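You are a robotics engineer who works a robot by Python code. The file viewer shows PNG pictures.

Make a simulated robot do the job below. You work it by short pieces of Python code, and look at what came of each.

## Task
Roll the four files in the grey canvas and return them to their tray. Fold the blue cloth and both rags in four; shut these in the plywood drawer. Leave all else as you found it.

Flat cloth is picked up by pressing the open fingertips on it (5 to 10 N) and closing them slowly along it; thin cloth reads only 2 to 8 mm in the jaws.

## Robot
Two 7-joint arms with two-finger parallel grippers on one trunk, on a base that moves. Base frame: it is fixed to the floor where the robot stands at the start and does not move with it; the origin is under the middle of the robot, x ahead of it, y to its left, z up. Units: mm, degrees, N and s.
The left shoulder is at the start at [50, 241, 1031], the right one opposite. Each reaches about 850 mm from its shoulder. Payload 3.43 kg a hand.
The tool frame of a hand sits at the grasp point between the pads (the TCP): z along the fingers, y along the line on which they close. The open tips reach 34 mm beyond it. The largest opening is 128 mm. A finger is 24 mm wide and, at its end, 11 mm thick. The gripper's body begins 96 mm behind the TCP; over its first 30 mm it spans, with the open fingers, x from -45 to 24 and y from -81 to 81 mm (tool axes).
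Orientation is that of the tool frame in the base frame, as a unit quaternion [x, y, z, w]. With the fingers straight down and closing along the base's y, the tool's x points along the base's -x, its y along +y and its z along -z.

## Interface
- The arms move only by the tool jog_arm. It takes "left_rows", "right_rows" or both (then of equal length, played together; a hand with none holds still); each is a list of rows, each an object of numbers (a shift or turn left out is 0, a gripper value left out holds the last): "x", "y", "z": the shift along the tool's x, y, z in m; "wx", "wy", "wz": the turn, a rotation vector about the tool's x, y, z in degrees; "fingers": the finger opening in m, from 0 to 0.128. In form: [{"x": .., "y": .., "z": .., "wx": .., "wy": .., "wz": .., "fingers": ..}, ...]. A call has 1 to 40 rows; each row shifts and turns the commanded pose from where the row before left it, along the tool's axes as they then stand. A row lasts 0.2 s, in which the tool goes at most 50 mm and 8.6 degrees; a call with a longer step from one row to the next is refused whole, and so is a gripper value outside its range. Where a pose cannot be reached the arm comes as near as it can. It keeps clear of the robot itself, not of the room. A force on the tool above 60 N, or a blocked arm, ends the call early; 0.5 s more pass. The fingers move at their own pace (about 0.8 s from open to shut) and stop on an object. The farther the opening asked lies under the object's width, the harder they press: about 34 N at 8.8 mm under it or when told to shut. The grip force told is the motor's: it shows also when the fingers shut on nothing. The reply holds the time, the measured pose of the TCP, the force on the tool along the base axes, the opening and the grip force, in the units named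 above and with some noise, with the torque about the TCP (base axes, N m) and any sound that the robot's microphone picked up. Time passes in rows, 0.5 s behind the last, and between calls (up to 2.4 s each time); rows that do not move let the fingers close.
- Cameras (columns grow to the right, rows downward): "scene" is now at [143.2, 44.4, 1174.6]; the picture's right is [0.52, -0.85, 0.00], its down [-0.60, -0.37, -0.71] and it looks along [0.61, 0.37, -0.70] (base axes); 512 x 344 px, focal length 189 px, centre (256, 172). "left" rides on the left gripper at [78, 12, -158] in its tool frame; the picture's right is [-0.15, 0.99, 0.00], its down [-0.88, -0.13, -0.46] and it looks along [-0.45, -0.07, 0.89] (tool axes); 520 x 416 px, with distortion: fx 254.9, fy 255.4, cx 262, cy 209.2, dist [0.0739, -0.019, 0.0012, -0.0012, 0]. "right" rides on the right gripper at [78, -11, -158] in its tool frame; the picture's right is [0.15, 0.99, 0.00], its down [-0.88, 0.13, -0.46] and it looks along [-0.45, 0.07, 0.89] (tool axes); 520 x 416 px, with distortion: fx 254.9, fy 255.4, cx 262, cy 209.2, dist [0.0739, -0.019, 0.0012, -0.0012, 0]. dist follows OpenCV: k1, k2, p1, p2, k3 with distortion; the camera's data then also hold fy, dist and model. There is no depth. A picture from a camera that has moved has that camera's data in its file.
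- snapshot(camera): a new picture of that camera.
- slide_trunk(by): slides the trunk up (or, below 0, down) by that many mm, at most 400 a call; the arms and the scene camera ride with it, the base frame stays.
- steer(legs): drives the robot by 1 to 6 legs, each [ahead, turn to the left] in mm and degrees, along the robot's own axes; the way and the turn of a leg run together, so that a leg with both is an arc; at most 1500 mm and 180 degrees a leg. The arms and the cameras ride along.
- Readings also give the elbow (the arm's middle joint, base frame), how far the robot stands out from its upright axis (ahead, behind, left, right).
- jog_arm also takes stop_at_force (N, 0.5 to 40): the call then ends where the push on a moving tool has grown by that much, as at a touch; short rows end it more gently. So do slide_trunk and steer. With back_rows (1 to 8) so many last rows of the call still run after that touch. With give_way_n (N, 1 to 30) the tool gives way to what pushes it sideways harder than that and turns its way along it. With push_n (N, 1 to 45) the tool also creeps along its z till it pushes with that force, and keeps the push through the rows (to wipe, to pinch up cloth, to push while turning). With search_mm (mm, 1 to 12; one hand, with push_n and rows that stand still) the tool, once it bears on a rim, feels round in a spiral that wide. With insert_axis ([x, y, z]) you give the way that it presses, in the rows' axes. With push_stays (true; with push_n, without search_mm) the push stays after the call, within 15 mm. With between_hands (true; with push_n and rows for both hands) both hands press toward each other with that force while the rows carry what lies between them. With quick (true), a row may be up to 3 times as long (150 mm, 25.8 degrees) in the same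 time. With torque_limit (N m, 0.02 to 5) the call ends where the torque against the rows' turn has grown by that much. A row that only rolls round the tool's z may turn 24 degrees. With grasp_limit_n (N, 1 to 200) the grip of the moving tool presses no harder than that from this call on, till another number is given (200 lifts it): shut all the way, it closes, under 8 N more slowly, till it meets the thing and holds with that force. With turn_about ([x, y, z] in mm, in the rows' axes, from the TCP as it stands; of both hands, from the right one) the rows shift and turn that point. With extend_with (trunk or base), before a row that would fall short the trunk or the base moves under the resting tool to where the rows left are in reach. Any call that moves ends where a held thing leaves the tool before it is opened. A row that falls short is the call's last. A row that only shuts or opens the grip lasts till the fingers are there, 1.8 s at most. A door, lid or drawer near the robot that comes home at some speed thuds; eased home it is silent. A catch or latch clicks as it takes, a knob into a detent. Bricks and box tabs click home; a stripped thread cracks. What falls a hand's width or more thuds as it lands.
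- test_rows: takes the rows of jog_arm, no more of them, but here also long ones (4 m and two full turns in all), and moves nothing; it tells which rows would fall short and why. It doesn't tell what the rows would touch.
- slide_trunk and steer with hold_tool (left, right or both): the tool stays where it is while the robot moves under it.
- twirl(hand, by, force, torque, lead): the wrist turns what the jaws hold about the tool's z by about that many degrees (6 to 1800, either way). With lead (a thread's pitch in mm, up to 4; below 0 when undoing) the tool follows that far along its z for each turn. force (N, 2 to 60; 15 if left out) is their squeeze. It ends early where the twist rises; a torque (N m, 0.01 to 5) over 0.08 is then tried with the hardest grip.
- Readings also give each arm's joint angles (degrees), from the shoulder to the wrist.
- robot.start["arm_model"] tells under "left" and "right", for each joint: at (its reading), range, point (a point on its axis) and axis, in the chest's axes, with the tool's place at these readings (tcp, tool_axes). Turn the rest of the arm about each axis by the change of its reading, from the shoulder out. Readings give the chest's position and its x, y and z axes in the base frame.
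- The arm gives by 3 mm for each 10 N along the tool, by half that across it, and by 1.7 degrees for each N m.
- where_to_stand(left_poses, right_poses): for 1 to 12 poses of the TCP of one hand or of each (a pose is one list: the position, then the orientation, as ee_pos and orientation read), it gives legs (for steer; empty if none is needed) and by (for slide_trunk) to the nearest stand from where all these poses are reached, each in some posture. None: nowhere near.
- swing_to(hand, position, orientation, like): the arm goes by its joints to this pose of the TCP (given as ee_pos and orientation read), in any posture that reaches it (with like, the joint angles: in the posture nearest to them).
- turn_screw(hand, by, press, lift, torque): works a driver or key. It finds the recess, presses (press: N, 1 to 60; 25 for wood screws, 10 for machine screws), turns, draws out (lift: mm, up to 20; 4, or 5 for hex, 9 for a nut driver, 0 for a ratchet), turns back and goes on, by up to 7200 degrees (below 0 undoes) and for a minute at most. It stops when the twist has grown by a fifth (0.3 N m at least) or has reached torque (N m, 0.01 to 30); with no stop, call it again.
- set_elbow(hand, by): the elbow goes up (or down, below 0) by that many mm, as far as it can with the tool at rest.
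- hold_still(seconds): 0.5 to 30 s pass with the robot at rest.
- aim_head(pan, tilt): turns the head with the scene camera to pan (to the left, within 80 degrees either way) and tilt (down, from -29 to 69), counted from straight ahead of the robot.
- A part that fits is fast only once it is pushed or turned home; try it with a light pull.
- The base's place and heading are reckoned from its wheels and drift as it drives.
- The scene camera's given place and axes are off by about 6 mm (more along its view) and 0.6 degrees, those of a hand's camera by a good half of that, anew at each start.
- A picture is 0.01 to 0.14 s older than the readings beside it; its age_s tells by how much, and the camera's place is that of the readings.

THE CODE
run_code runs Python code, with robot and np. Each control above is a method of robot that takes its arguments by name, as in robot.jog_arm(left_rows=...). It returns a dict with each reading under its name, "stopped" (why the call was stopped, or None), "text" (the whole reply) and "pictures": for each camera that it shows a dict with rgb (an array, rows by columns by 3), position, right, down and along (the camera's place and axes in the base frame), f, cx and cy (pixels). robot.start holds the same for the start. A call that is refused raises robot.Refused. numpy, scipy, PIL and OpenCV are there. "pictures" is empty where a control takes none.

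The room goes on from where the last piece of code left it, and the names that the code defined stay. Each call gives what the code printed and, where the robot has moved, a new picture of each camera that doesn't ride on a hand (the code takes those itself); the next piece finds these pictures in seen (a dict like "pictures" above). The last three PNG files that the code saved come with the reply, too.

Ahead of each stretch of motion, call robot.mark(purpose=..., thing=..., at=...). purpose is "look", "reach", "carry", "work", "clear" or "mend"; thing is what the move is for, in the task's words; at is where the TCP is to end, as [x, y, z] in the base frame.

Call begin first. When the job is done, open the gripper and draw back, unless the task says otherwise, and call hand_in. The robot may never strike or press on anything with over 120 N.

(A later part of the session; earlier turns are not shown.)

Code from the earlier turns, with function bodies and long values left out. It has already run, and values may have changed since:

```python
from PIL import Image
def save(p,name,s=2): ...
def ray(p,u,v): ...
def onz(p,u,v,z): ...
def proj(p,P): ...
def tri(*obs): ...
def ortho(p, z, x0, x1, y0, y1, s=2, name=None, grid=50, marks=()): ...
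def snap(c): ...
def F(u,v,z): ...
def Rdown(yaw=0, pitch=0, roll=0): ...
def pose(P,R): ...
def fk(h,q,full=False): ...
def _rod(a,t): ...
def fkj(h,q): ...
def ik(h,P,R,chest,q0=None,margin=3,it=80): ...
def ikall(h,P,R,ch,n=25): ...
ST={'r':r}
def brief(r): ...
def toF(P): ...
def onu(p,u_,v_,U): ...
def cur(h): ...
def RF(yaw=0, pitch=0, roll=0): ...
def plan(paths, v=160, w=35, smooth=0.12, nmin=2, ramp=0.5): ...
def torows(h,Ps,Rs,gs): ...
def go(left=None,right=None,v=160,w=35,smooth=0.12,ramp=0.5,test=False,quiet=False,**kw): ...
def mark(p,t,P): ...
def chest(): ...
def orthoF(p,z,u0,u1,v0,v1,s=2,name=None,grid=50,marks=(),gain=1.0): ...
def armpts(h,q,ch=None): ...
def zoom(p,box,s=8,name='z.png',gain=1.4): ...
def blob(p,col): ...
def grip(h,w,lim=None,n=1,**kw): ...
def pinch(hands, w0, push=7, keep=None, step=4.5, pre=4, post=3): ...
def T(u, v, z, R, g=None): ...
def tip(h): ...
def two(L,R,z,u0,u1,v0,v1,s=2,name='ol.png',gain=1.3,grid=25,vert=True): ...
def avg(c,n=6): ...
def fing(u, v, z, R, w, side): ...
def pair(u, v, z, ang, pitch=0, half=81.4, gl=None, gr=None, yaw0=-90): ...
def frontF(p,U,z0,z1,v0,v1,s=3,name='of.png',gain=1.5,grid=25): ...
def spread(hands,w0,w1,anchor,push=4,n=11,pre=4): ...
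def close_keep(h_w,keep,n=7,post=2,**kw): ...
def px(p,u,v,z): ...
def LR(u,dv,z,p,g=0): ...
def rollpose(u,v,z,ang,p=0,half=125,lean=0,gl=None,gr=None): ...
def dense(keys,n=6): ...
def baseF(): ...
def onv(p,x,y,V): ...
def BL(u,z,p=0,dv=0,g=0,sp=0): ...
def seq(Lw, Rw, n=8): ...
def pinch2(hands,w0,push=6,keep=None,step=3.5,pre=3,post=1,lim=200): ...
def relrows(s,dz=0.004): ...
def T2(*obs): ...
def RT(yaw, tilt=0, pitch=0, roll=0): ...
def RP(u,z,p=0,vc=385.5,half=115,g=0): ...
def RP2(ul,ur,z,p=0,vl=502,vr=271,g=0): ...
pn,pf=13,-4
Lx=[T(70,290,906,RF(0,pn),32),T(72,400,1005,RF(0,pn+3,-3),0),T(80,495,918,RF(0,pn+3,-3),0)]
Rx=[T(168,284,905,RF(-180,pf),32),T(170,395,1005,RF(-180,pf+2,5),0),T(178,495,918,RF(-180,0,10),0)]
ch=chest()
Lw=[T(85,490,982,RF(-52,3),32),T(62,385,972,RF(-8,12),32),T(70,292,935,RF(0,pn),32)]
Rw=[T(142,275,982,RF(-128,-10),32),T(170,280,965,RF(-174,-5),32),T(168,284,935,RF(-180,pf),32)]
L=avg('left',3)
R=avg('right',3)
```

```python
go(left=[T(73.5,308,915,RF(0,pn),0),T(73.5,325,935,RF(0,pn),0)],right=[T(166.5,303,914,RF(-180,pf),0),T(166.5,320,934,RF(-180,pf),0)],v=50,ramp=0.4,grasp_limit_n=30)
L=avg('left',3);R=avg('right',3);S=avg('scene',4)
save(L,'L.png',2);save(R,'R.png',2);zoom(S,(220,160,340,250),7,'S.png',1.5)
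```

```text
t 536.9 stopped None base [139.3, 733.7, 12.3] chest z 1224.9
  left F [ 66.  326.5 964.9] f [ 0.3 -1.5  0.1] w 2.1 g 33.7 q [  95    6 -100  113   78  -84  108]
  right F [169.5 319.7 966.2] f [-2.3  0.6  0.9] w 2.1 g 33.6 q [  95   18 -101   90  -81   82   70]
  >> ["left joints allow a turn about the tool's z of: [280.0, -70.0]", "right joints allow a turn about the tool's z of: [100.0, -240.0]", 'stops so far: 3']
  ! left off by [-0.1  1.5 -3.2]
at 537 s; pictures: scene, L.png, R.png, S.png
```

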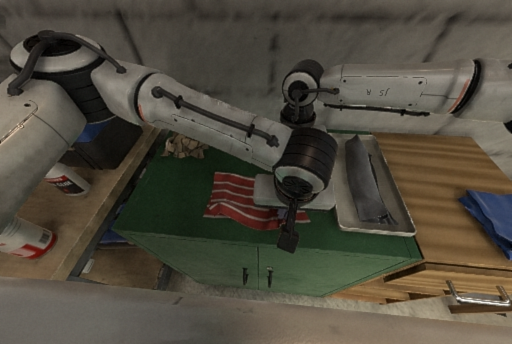

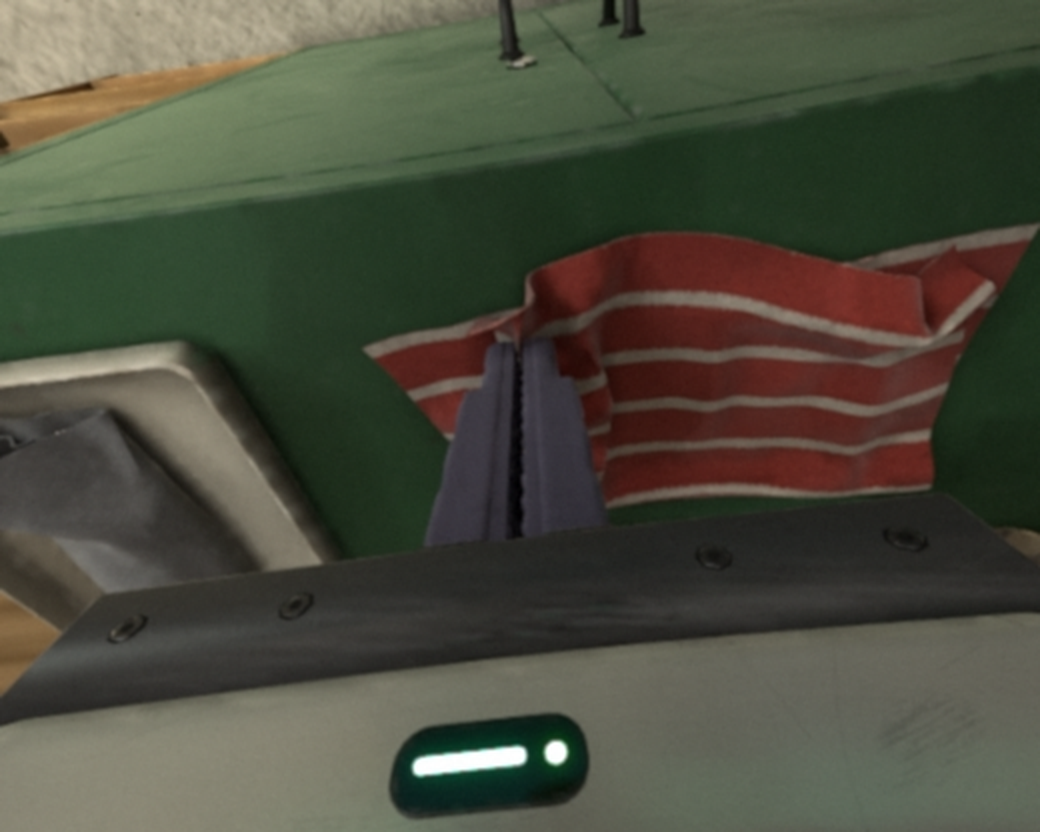

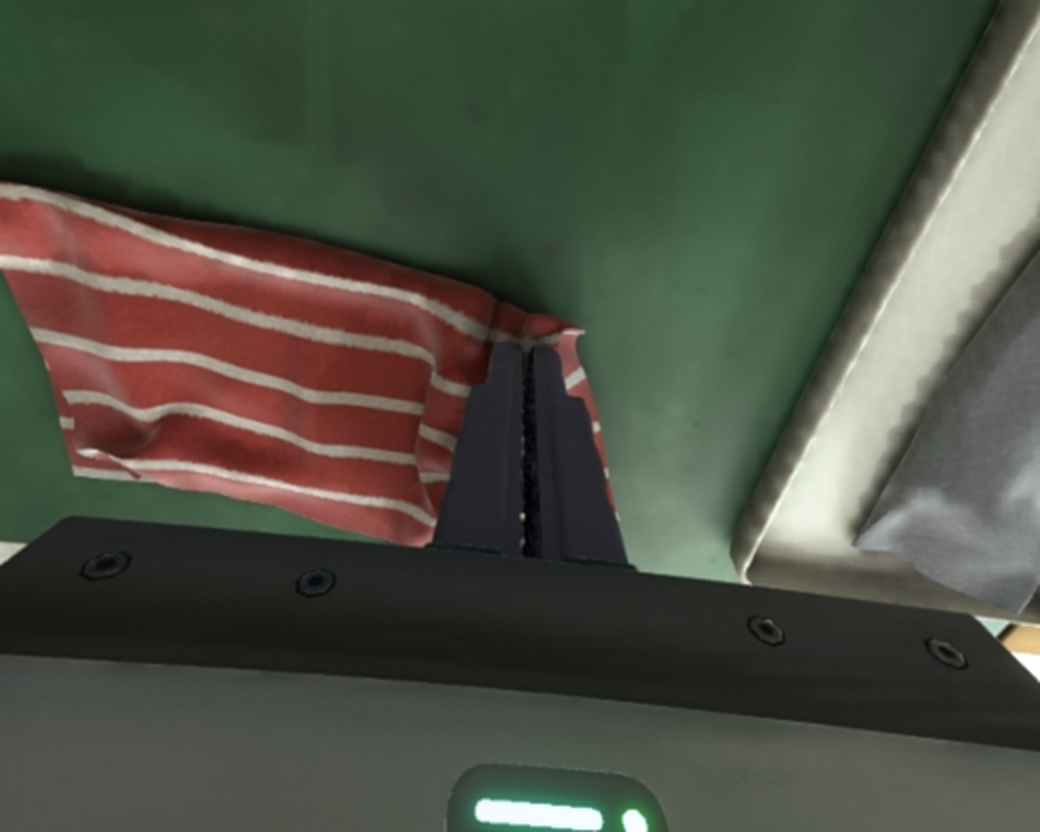

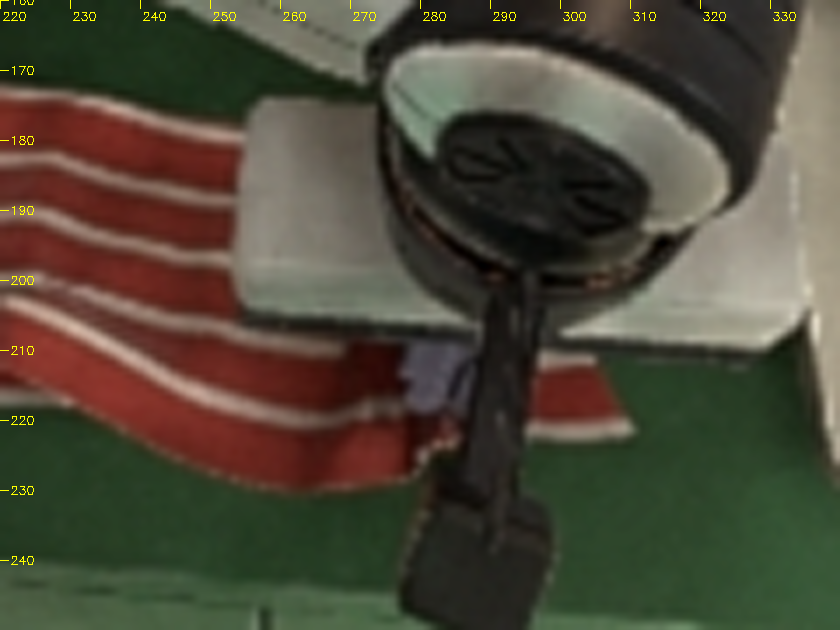

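```python
mark('mend','red rag',T(74,283,905,RT(0,4,pn))[0])
go(left=[T(73.5,303,910,RF(0,pn),0)],right=[T(166.5,298,908,RF(-180,pf),0)],v=55,ramp=0.4,quiet=True)
Rl=RT(0,4,pn)
go(left=[T(73.5,296,911,RF(0,pn),20),T(74,288,918,Rl,46),T(74,284,928,Rl,46)],v=30,ramp=0.3,grasp_limit_n=200)
L=avg('left',4);orthoF(L,903,20,160,220,360,s=6,name='o.png',grid=10,gain=1.5);zoom(L,(170,100,350,240),5,'L.png',1.5)
```

```text
t 540.2 stopped None base [139.3, 733.7, 12.3] chest z 1224.9
  left F [ 66.5 281.7 961.5] f [-1.   2.5 -0.2] w 45.8 g 0.0 q [ 94  -5 -99 101  81 -87 107]
  right F [168.4 298.  941.4] f [-0.3 -0.2  2.4] w 2.4 g 33.7 q [  93   21 -102   91  -83   80   69]
  >> ["left joints allow a turn about the tool's z of: [280.0, -70.0]", 'stops so far: 3']
at 540 s; pictures: scene, o.png, L.png
```

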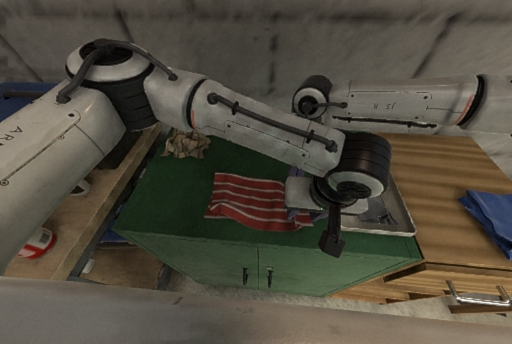

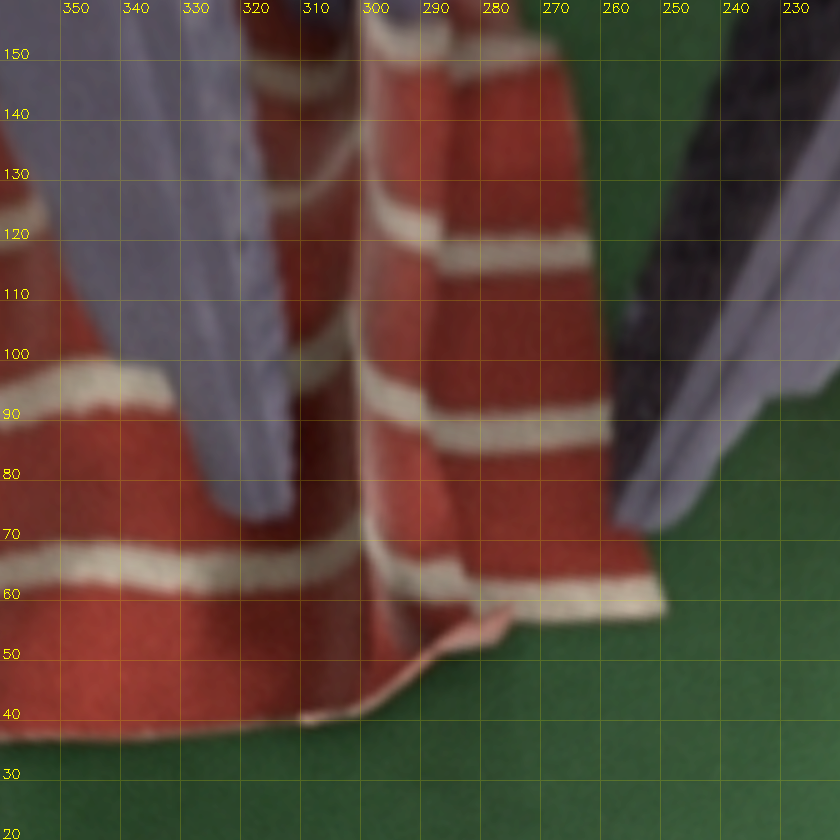

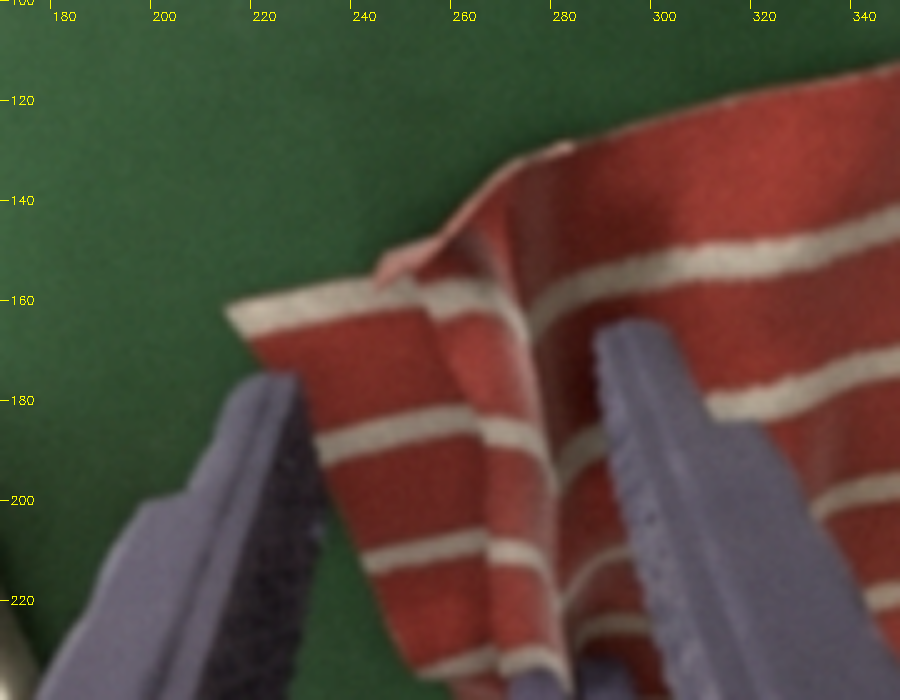

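```python
Rl=RT(0,2.5,pn)
go(left=[T(80,286,906,Rl,46)],v=50,ramp=0.3,quiet=True)
pinch2(['left'],46,push=8,keep={'left':1},step=4.2,pre=2)
print(tip('left'),tip('right'))
L=avg('left',3);zoom(L,(170,100,350,240),5,'L.png',1.5)
```

```text
t 544.9 stopped None base [139.3, 733.8, 12.3] chest z 1223.9
  left F [ 73.1 305.  937.5] f [ 0.3 -2.1 10.5] w 3.8 g 33.4 q [  93    0 -103  105   77  -83  108]
  right F [168.  298.1 941.6] f [-0.6  0.   0.3] w 2.4 g 33.9 q [  93   21 -102   91  -83   80   69]
  >> ["left joints allow a turn about the tool's z of: [280.0, -80.0]", 'stops so far: 3']
[ 80.9 306.5 904.4] [165.4 298.1 907.7]
at 545 s; pictures: scene, L.png
```

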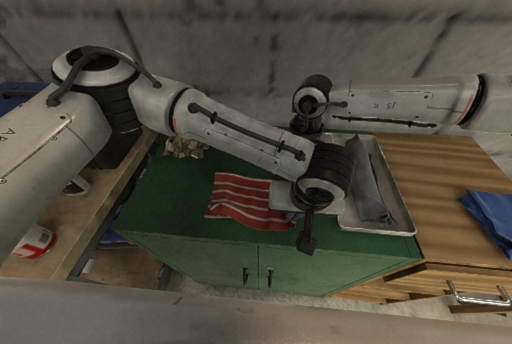

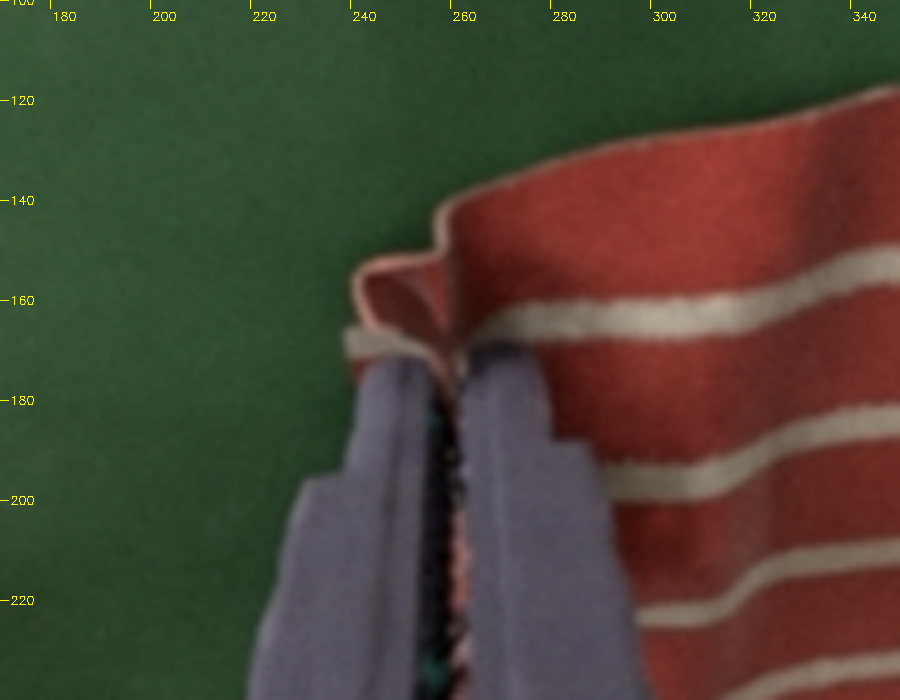

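```python
Lw=[T(81,312,916,RT(0,2,pn),0),T(84,355,960,RF(0,pn,0),0),T(87,394,997,RF(0,pn+1,-2),0)]
Rw=[T(165.4,304,917,RF(-180,pf),0),T(168.5,349,963,RF(-180,pf,1),0),T(171.5,391,1003,RF(-180,pf,2),0)]
Lw2=[T(89,445,962,RF(0,pn+1,-5),0),T(91,480,930,RF(0,pn+1,-7),0),T(91,494,917,RF(0,pn+1,-8),0)]
Rw2=[T(173.5,450,965,RF(-180,pf,3),0),T(175.5,487,930,RF(-180,pf,3),0),T(175.5,501,916,RF(-180,pf,3),0)]
t=go(left=Lw+Lw2,right=Rw+Rw2,v=70,test=True)
mark('work','red rag',Lw2[-1][0])
go(left=Lw,right=Rw,v=70,ramp=0.5)
L=avg('left',3);R=avg('right',3);S=avg('scene',4)
save(L,'L.png',2);save(R,'R.png',2)
```

```text
23 rows; every row is in reach
t 547.9 stopped None base [139.3, 733.7, 12.3] chest z 1224.7
  left F [  79.4  396.1 1027.2] f [ 0.   1.8 -0.9] w 3.8 g 33.9 q [101  22 -94 123  85 -85 101]
  right F [ 174.3  389.1 1036.8] f [-1.   0.9  2.4] w 2.4 g 34.1 q [100   7 -95  78 -75  88  71]
  >> ["left joints allow a turn about the tool's z of: [270.0, -70.0]", "right joints allow a turn about the tool's z of: [130.0, -240.0]", 'stops so far: 3']
at 548 s; pictures: scene, L.png, R.png
```

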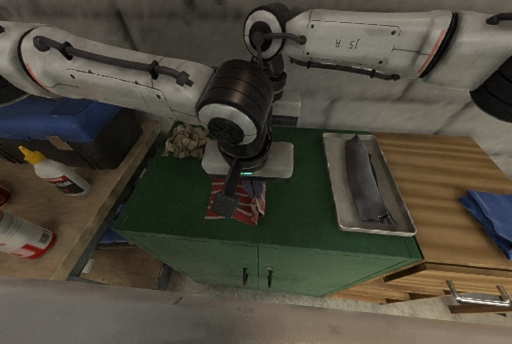

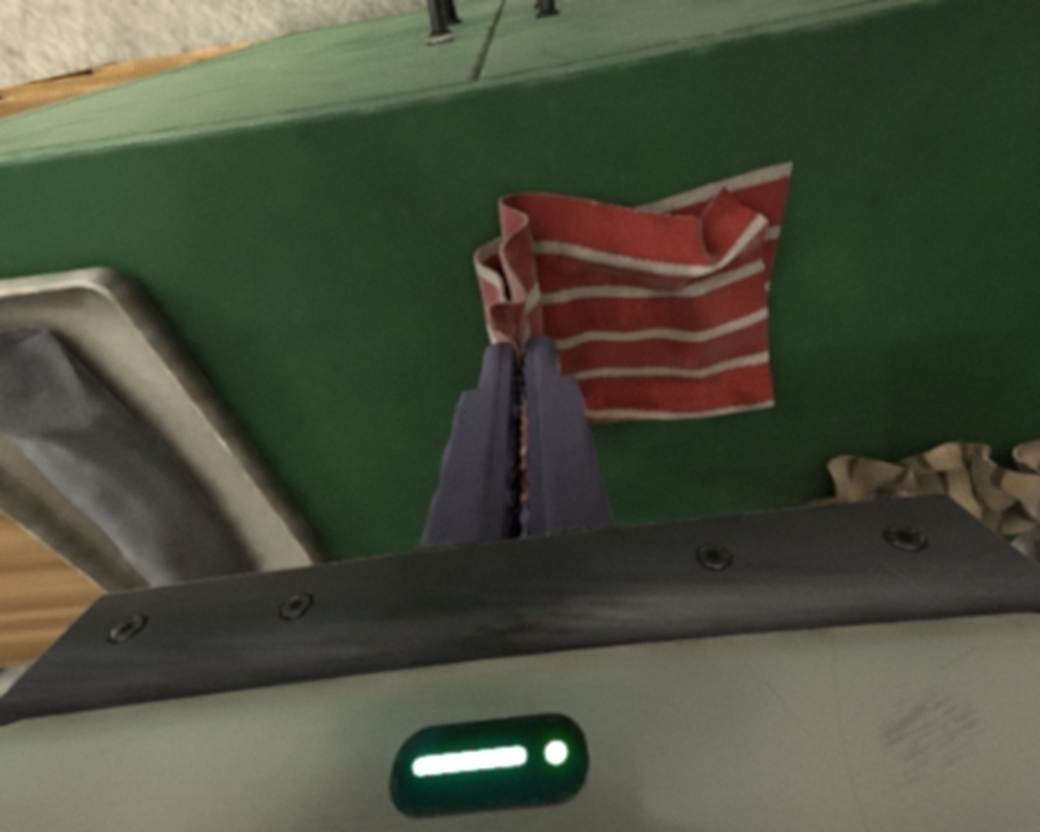

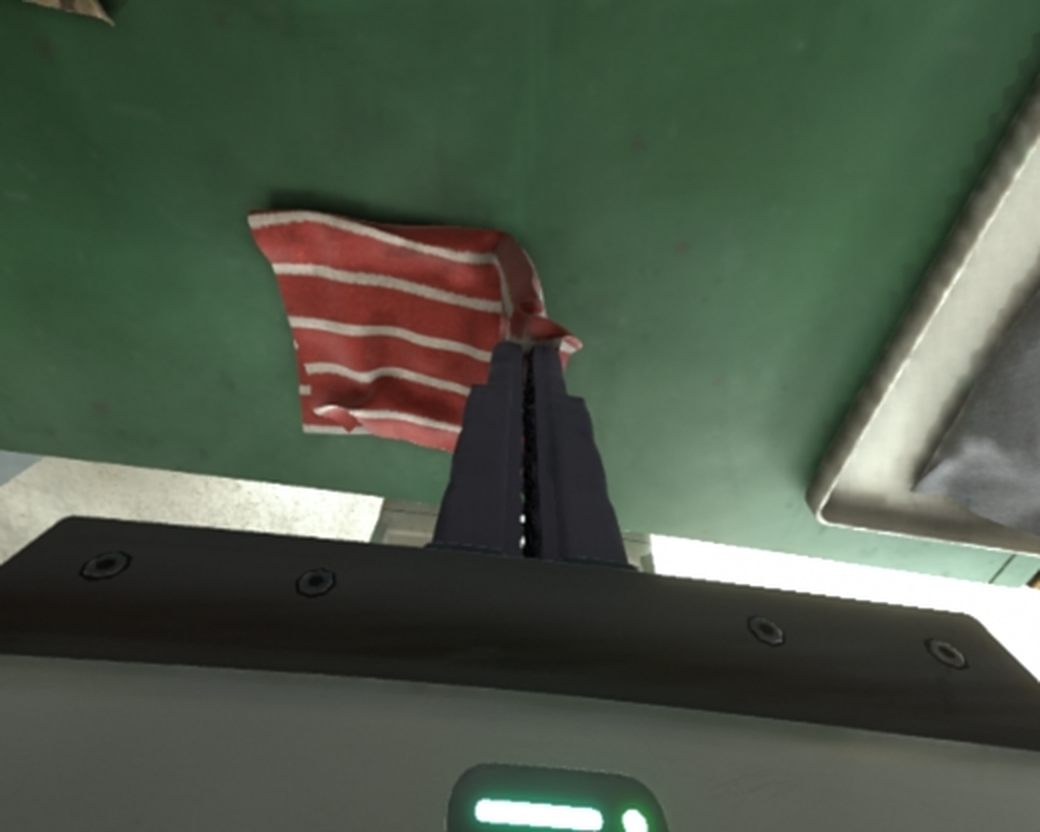

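```python
go(left=Lw2,right=Rw2,v=65,ramp=0.5)
print('elbow',toF(ST['r']['left_elbow']))
L=avg('left',2);save(L,'L0.png',2)
mark('clear','red rag',T(91,505,960,RF(0,pn+1,-8))[0])
def relrows2(s,up=0.03): return [{'y':s*0.003,'z':0.001,'fingers':0.012},{'y':s*0.005,'fingers':0.022},{'y':s*0.005,'fingers':0.032},{'y':s*0.002,'z':-0.003,'fingers':0.034},{'y':s*0.003,'z':-0.008},{'y':s*0.003,'z':-up*.5},{'z':-up*.5},{'z':-up*.2}]
r=robot.jog_arm(left_rows=relrows2(1),right_rows=relrows2(-1),grasp_limit_n=200);brief(r)
L=avg('left',3);R=avg('right',3);S=avg('scene',4)
save(L,'L.png',2);save(R,'R.png',2)
```

```text
t 551.3 stopped None base [139.3, 733.7, 12.3] chest z 1225.3
  left F [ 82.7 498.3 949.5] f [-0.1  2.1  1. ] w 3.8 g 34.0 q [  92   49 -103  134   68  -72   88]
  right F [178.3 499.3 950.1] f [ 0.5 -0.1  2.8] w 2.4 g 34.6 q [ 90 -14 -99  54 -80  81  68]
  >> ["left joints allow a turn about the tool's z of: [270.0, -90.0]", "right joints allow a turn about the tool's z of: [100.0, -240.0]", 'stops so far: 3']
elbow [ -16.2  824.6 1227. ]
t 553.1 stopped None base [139.3, 733.7, 12.3] chest z 1225.3
  left F [ 80.9 517.7 956.3] f [-0.8  1.6  0.2] w 34.3 g 0.0 q [  93   54 -103  136   70  -72   84]
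  right F [178.6 515.1 952.9] f [-0.5 -0.5  1.5] w 35.0 g 0.1 q [ 90 -18 -99  48 -80  82  66]
  >> ["right hand out of reach, approached as far as the arm can: row 5 (row 5: the arm would meet the robot's body; short by 9.0 mm and 0.0 degrees)", "left joints allow a turn about the tool's z of: [270.0, -90.0]", "right joints allow a turn about the tool's z of: [0.0, -230.0]", 'stops so far: 3']
at 553 s; pictures: scene, L0.png, L.png, R.png
```

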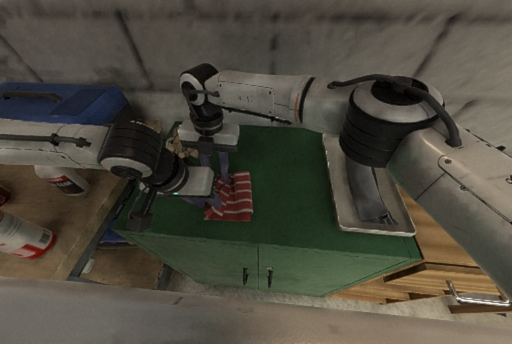

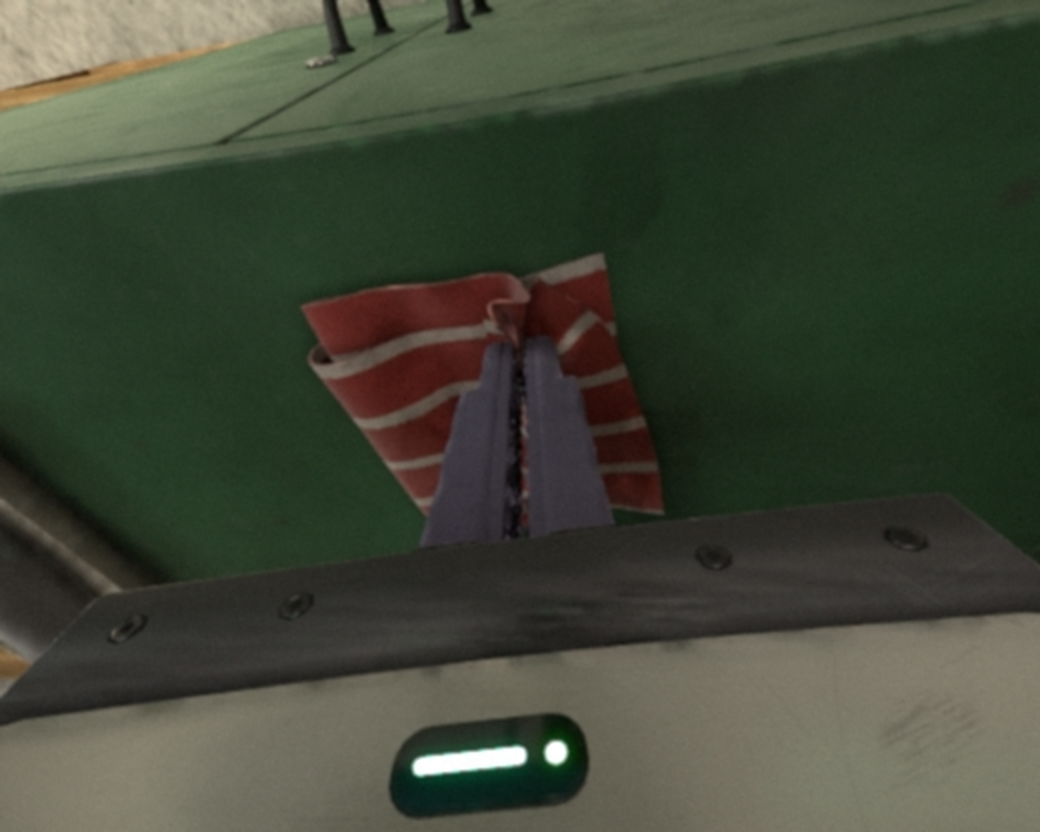

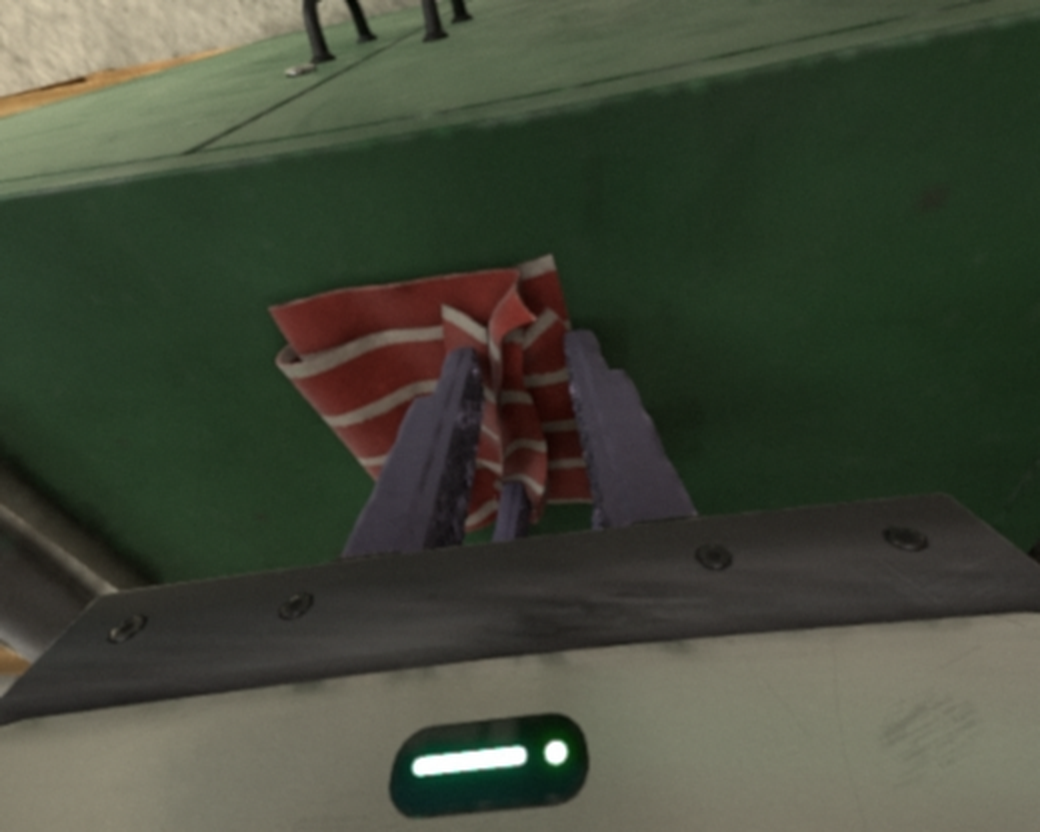

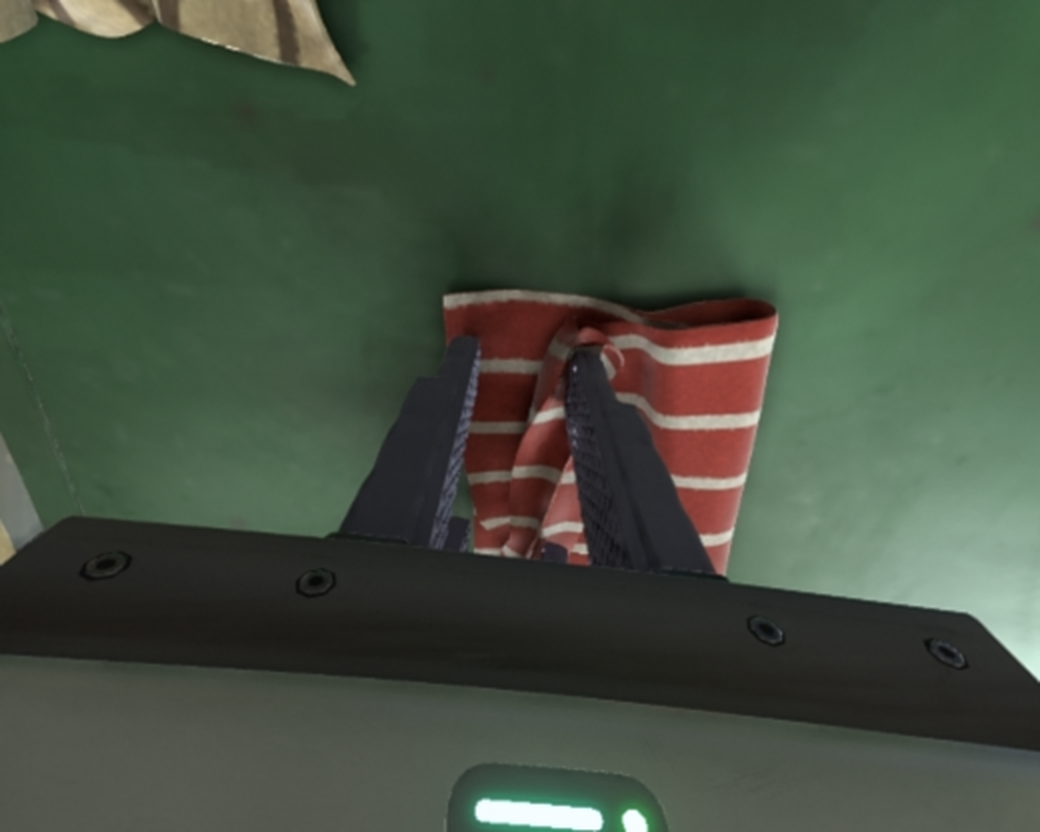

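```python
print(tip('left'),tip('right'))
Lw=[T(90,522,917,RF(0,pn+1,-3),34),T(90,548,917,RF(0,pn+1,0),34),T(90,562,935,RF(0,pn+1,2),34),T(95,570,975,RF(0,pn+1,4),34)]
Rw=[T(176,524,918,RF(-180,pf,8),34),T(176,549,921,RF(-180,pf,14),34),T(176,558,940,RF(-180,pf,16),34),T(170,520,975,RF(-180,-2,12),34)]
t=go(left=Lw,right=Rw,v=50,test=True)
if 'every row' in t['text']:
    mark('work','red rag',Lw[1][0])
    go(left=Lw,right=Rw,v=55,w=25,ramp=0.4)
    L=avg('left',3);R=avg('right',3);S=avg('scene',4)
    save(L,'L.png',2);save(R,'R.png',2)
```

```text
[ 89.1 513.  923.6] [176.2 516.7 919. ]
14 rows; every row is in reach
t 555.9 stopped None base [139.3, 733.7, 12.3] chest z 1225.2
  left F [  86.3  568.1 1007.8] f [ 0.2  1.9 -1. ] w 34.3 g 0.1 q [ 102   54 -100  136   80  -86   82]
  right F [ 171.4  512.2 1008.5] f [-0.2  0.3  1.7] w 35.0 g 0.1 q [ 94  -7 -94  66 -79  77  73]
  >> ["left joints allow a turn about the tool's z of: [250.0, -90.0]", "right joints allow a turn about the tool's z of: [100.0, -240.0]", 'stops so far: 3']
at 556 s; pictures: scene, L.png, R.png
```

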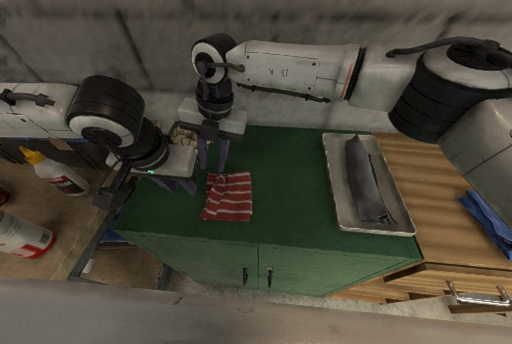

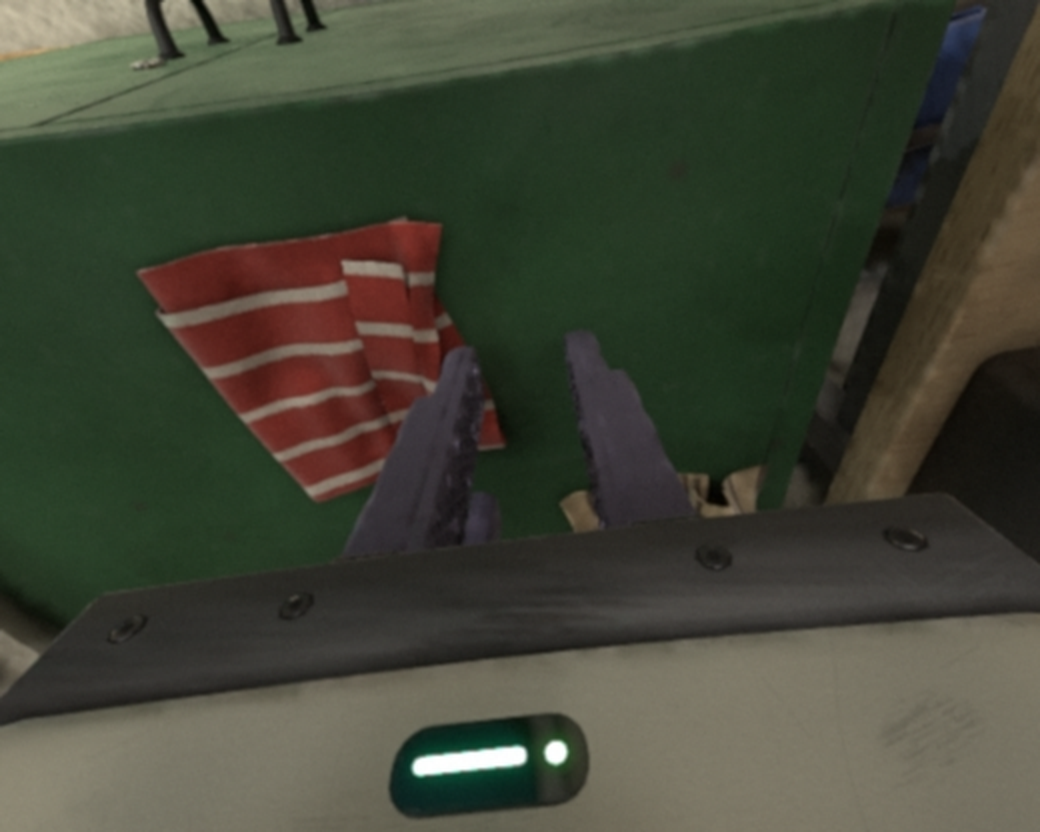

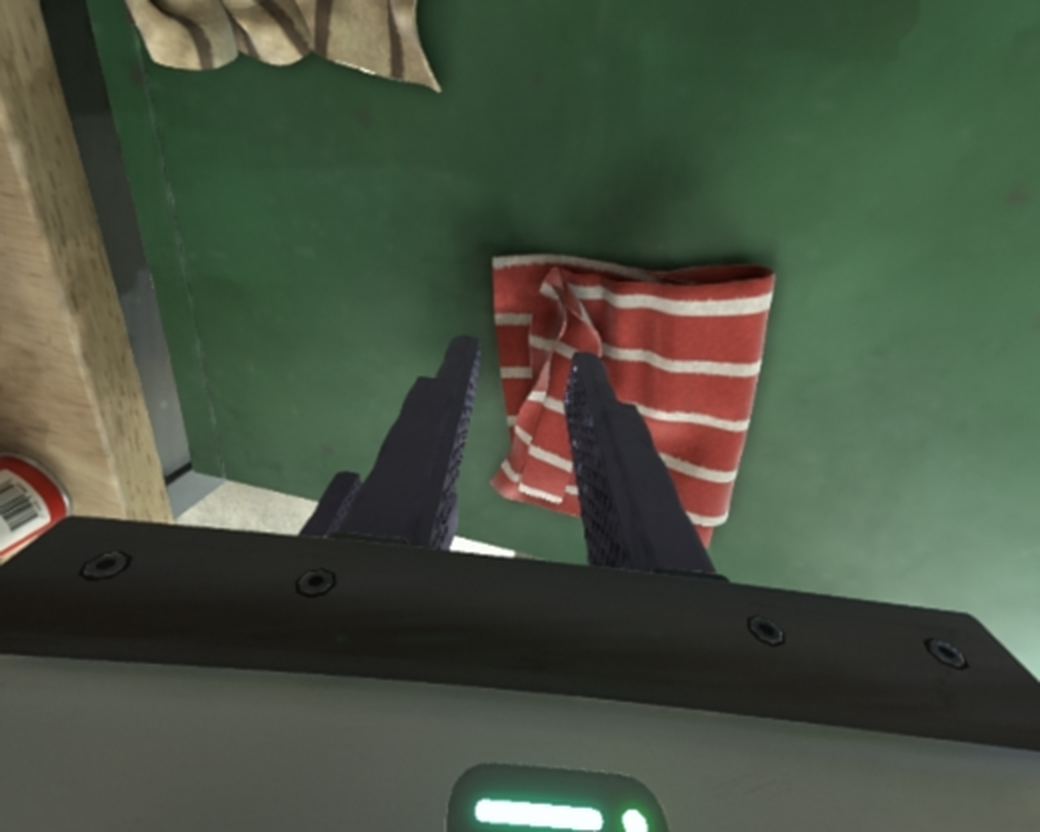

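```python
L=avg('left',6);R=avg('right',6);S=avg('scene',8)
a=orthoF(L,910,30,220,385,565,s=3,grid=20,gain=1.6);b=orthoF(R,910,30,220,385,565,s=3,grid=20,gain=1.3);c=orthoF(S,910,30,220,376,556,s=3,grid=20,gain=1.7)
Image.fromarray(np.hstack([a,b,c])).save('o.png')
zoom(R,(235,115,395,275),6,'R.png',1.3);zoom(L,(130,95,270,235),7,'L.png',1.8)
```

```text
at 556 s; pictures: o.png, R.png, L.png
```

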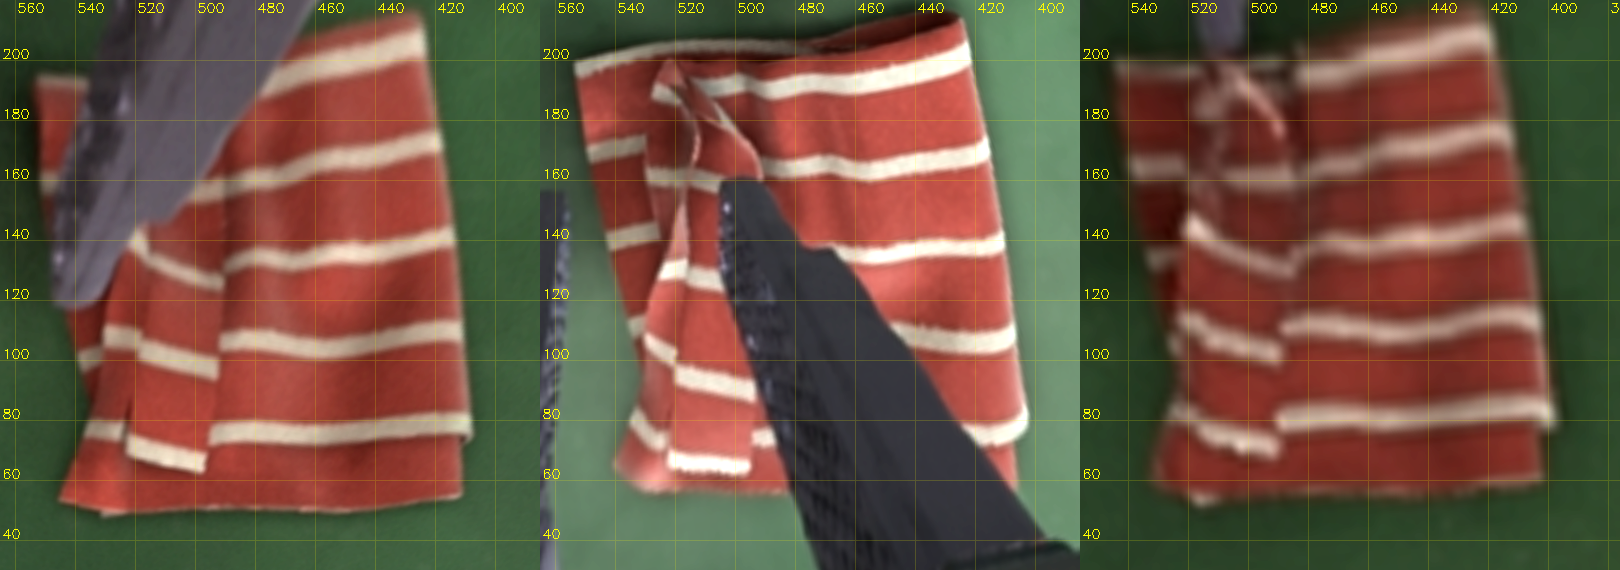

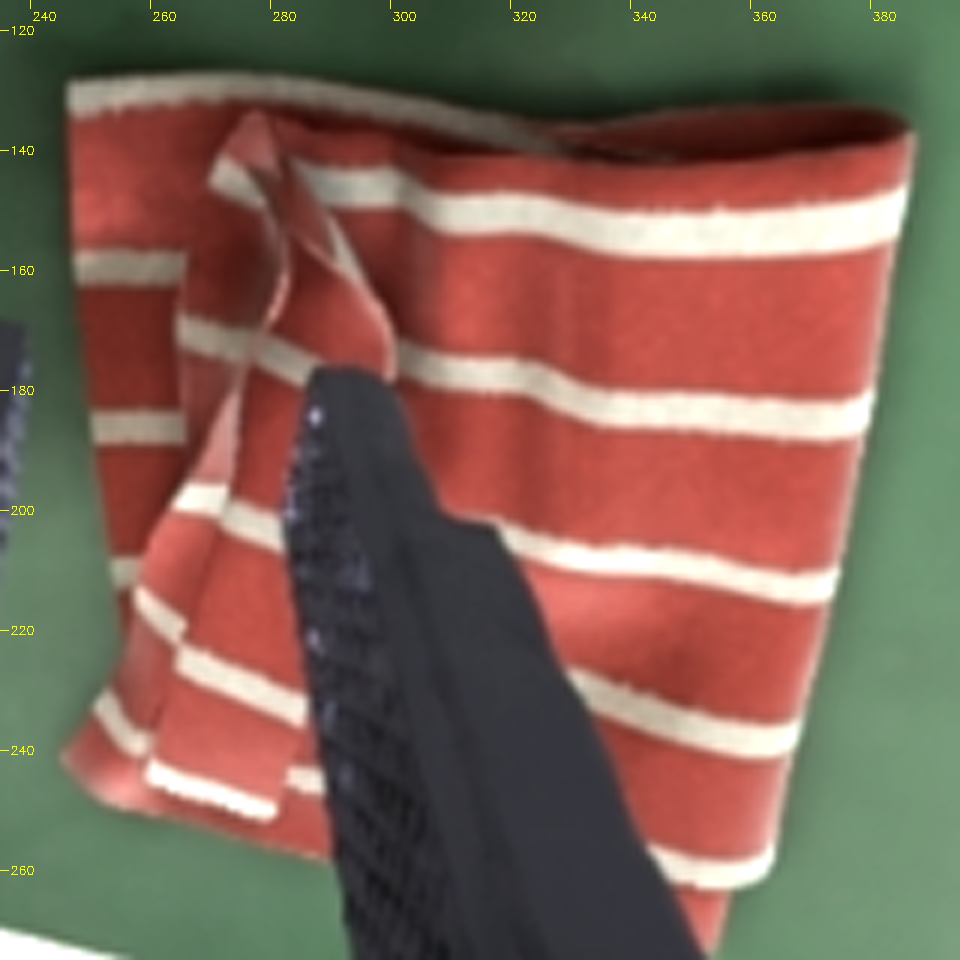

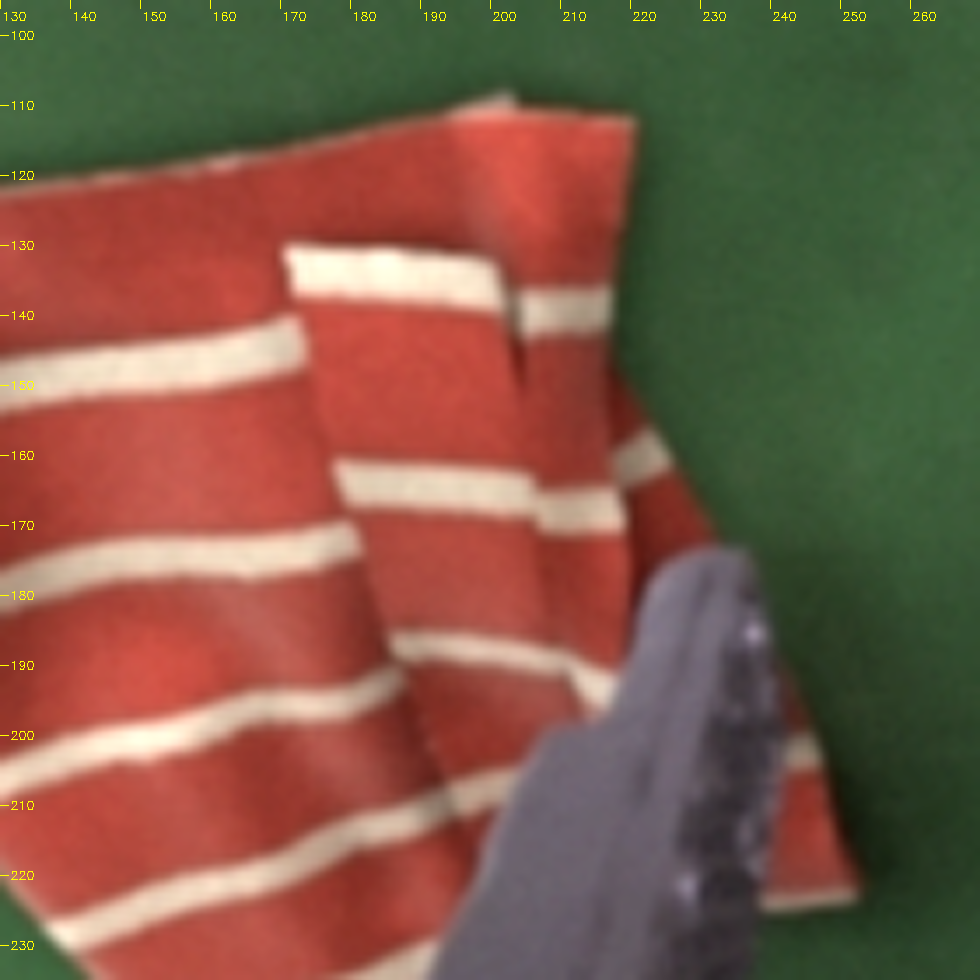

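```python
Rr=RF(-175,0,5)
Rw=[T(145,450,965,RF(-177,0,8),38),T(133,427,930,Rr,38)]
Lw=[T(140,610,1010,RF(-25,8,4),34),T(200,640,1015,RF(-50,4,4),36)]
t=go(left=Lw,right=Rw,v=110,test=True)
mark('reach','red rag',T(133,427,904,Rr)[0])
go(left=Lw,right=Rw,v=110,w=35)
print('elbow',toF(ST['r']['left_elbow']))
L=avg('left',6);R=avg('right',4);LT1=L
save(L,'L.png',2);orthoF(R,908,30,230,380,570,s=4,name='o.png',grid=10,gain=1.3)
```

```text
10 rows; every row is in reach
t 558.3 stopped None base [139.3, 733.7, 12.3] chest z 1224.8
  left F [ 197.5  637.6 1048.6] f [-1.5 -0.6 -0.2] w 34.3 g 0.1 q [104  51 -98 101  94 -92  -1]
  right F [133.  424.3 963.3] f [-0.4  0.7 -0.7] w 37.8 g 0.1 q [  94    6 -100   90  -85   76   78]
  >> ["left joints allow a turn about the tool's z of: [170.0, -170.0]", "right joints allow a turn about the tool's z of: [90.0, -250.0]", 'stops so far: 3']
elbow [ -30.8  832.8 1274. ]
at 558 s; pictures: scene, L.png, o.png
```

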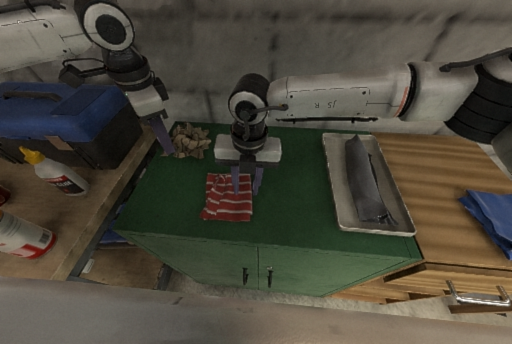

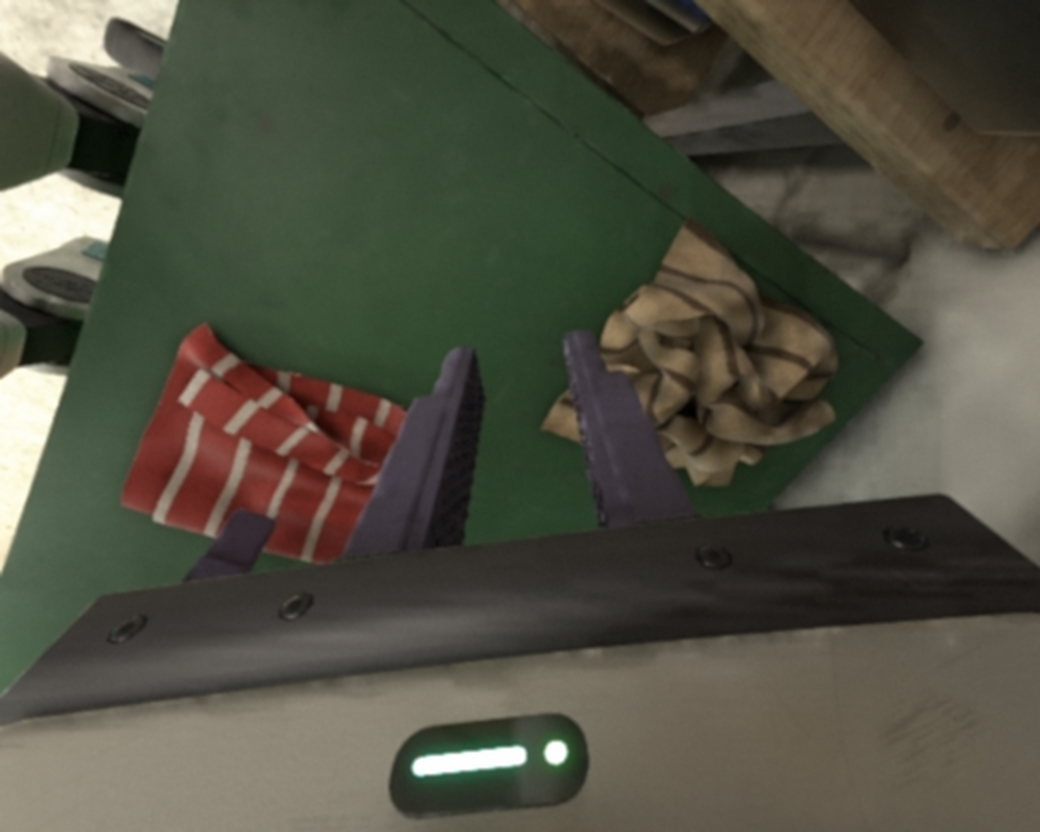

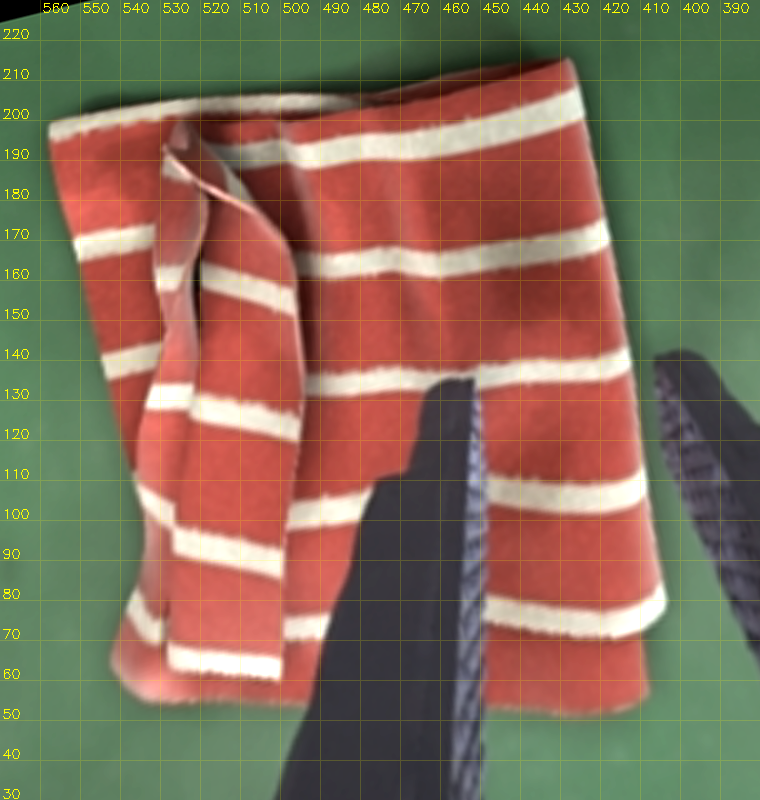

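```python
Rr=RT(-171,-5)
go(right=[T(132,426,904,Rr,40)],v=55,ramp=0.3)
mark('work','red rag',T(129,444,906,Rr)[0])
close_keep({'right':40},{'right':-1},n=8,post=1,grasp_limit_n=200)
print(tip('right'))
R=avg('right',3);save(R,'R0.png',2)
```

```text
t 559.4 stopped None base [139.3, 733.7, 12.3] chest z 1224.8
  left F [ 197.4  637.6 1048.7] f [-1.4 -0.6 -0.2] w 34.3 g 0.1 q [104  51 -98 101  94 -92  -1]
  right F [132.5 423.1 937.6] f [0.8 1.7 1.7] w 40.9 g 0.0 q [  92    5 -102   88  -86   74   74]
  >> ["right joints allow a turn about the tool's z of: [100.0, -240.0]", 'stops so far: 3']
t 561.8 stopped None base [139.3, 733.7, 12.3] chest z 1224.8
  left F [ 197.4  637.5 1048.7] f [-1.4 -0.7 -0.3] w 34.3 g 0.1 q [104  51 -98 101  94 -92  -1]
  right F [129.2 441.5 939.8] f [ 0.1 -0.8  1.4] w 10.8 g 21.5 q [  92    2 -101   86  -86   74   74]
  >> ["right joints allow a turn about the tool's z of: [100.0, -240.0]", 'stops so far: 3']
[128.8 444.5 905.9]
at 562 s; pictures: scene, R0.png
```

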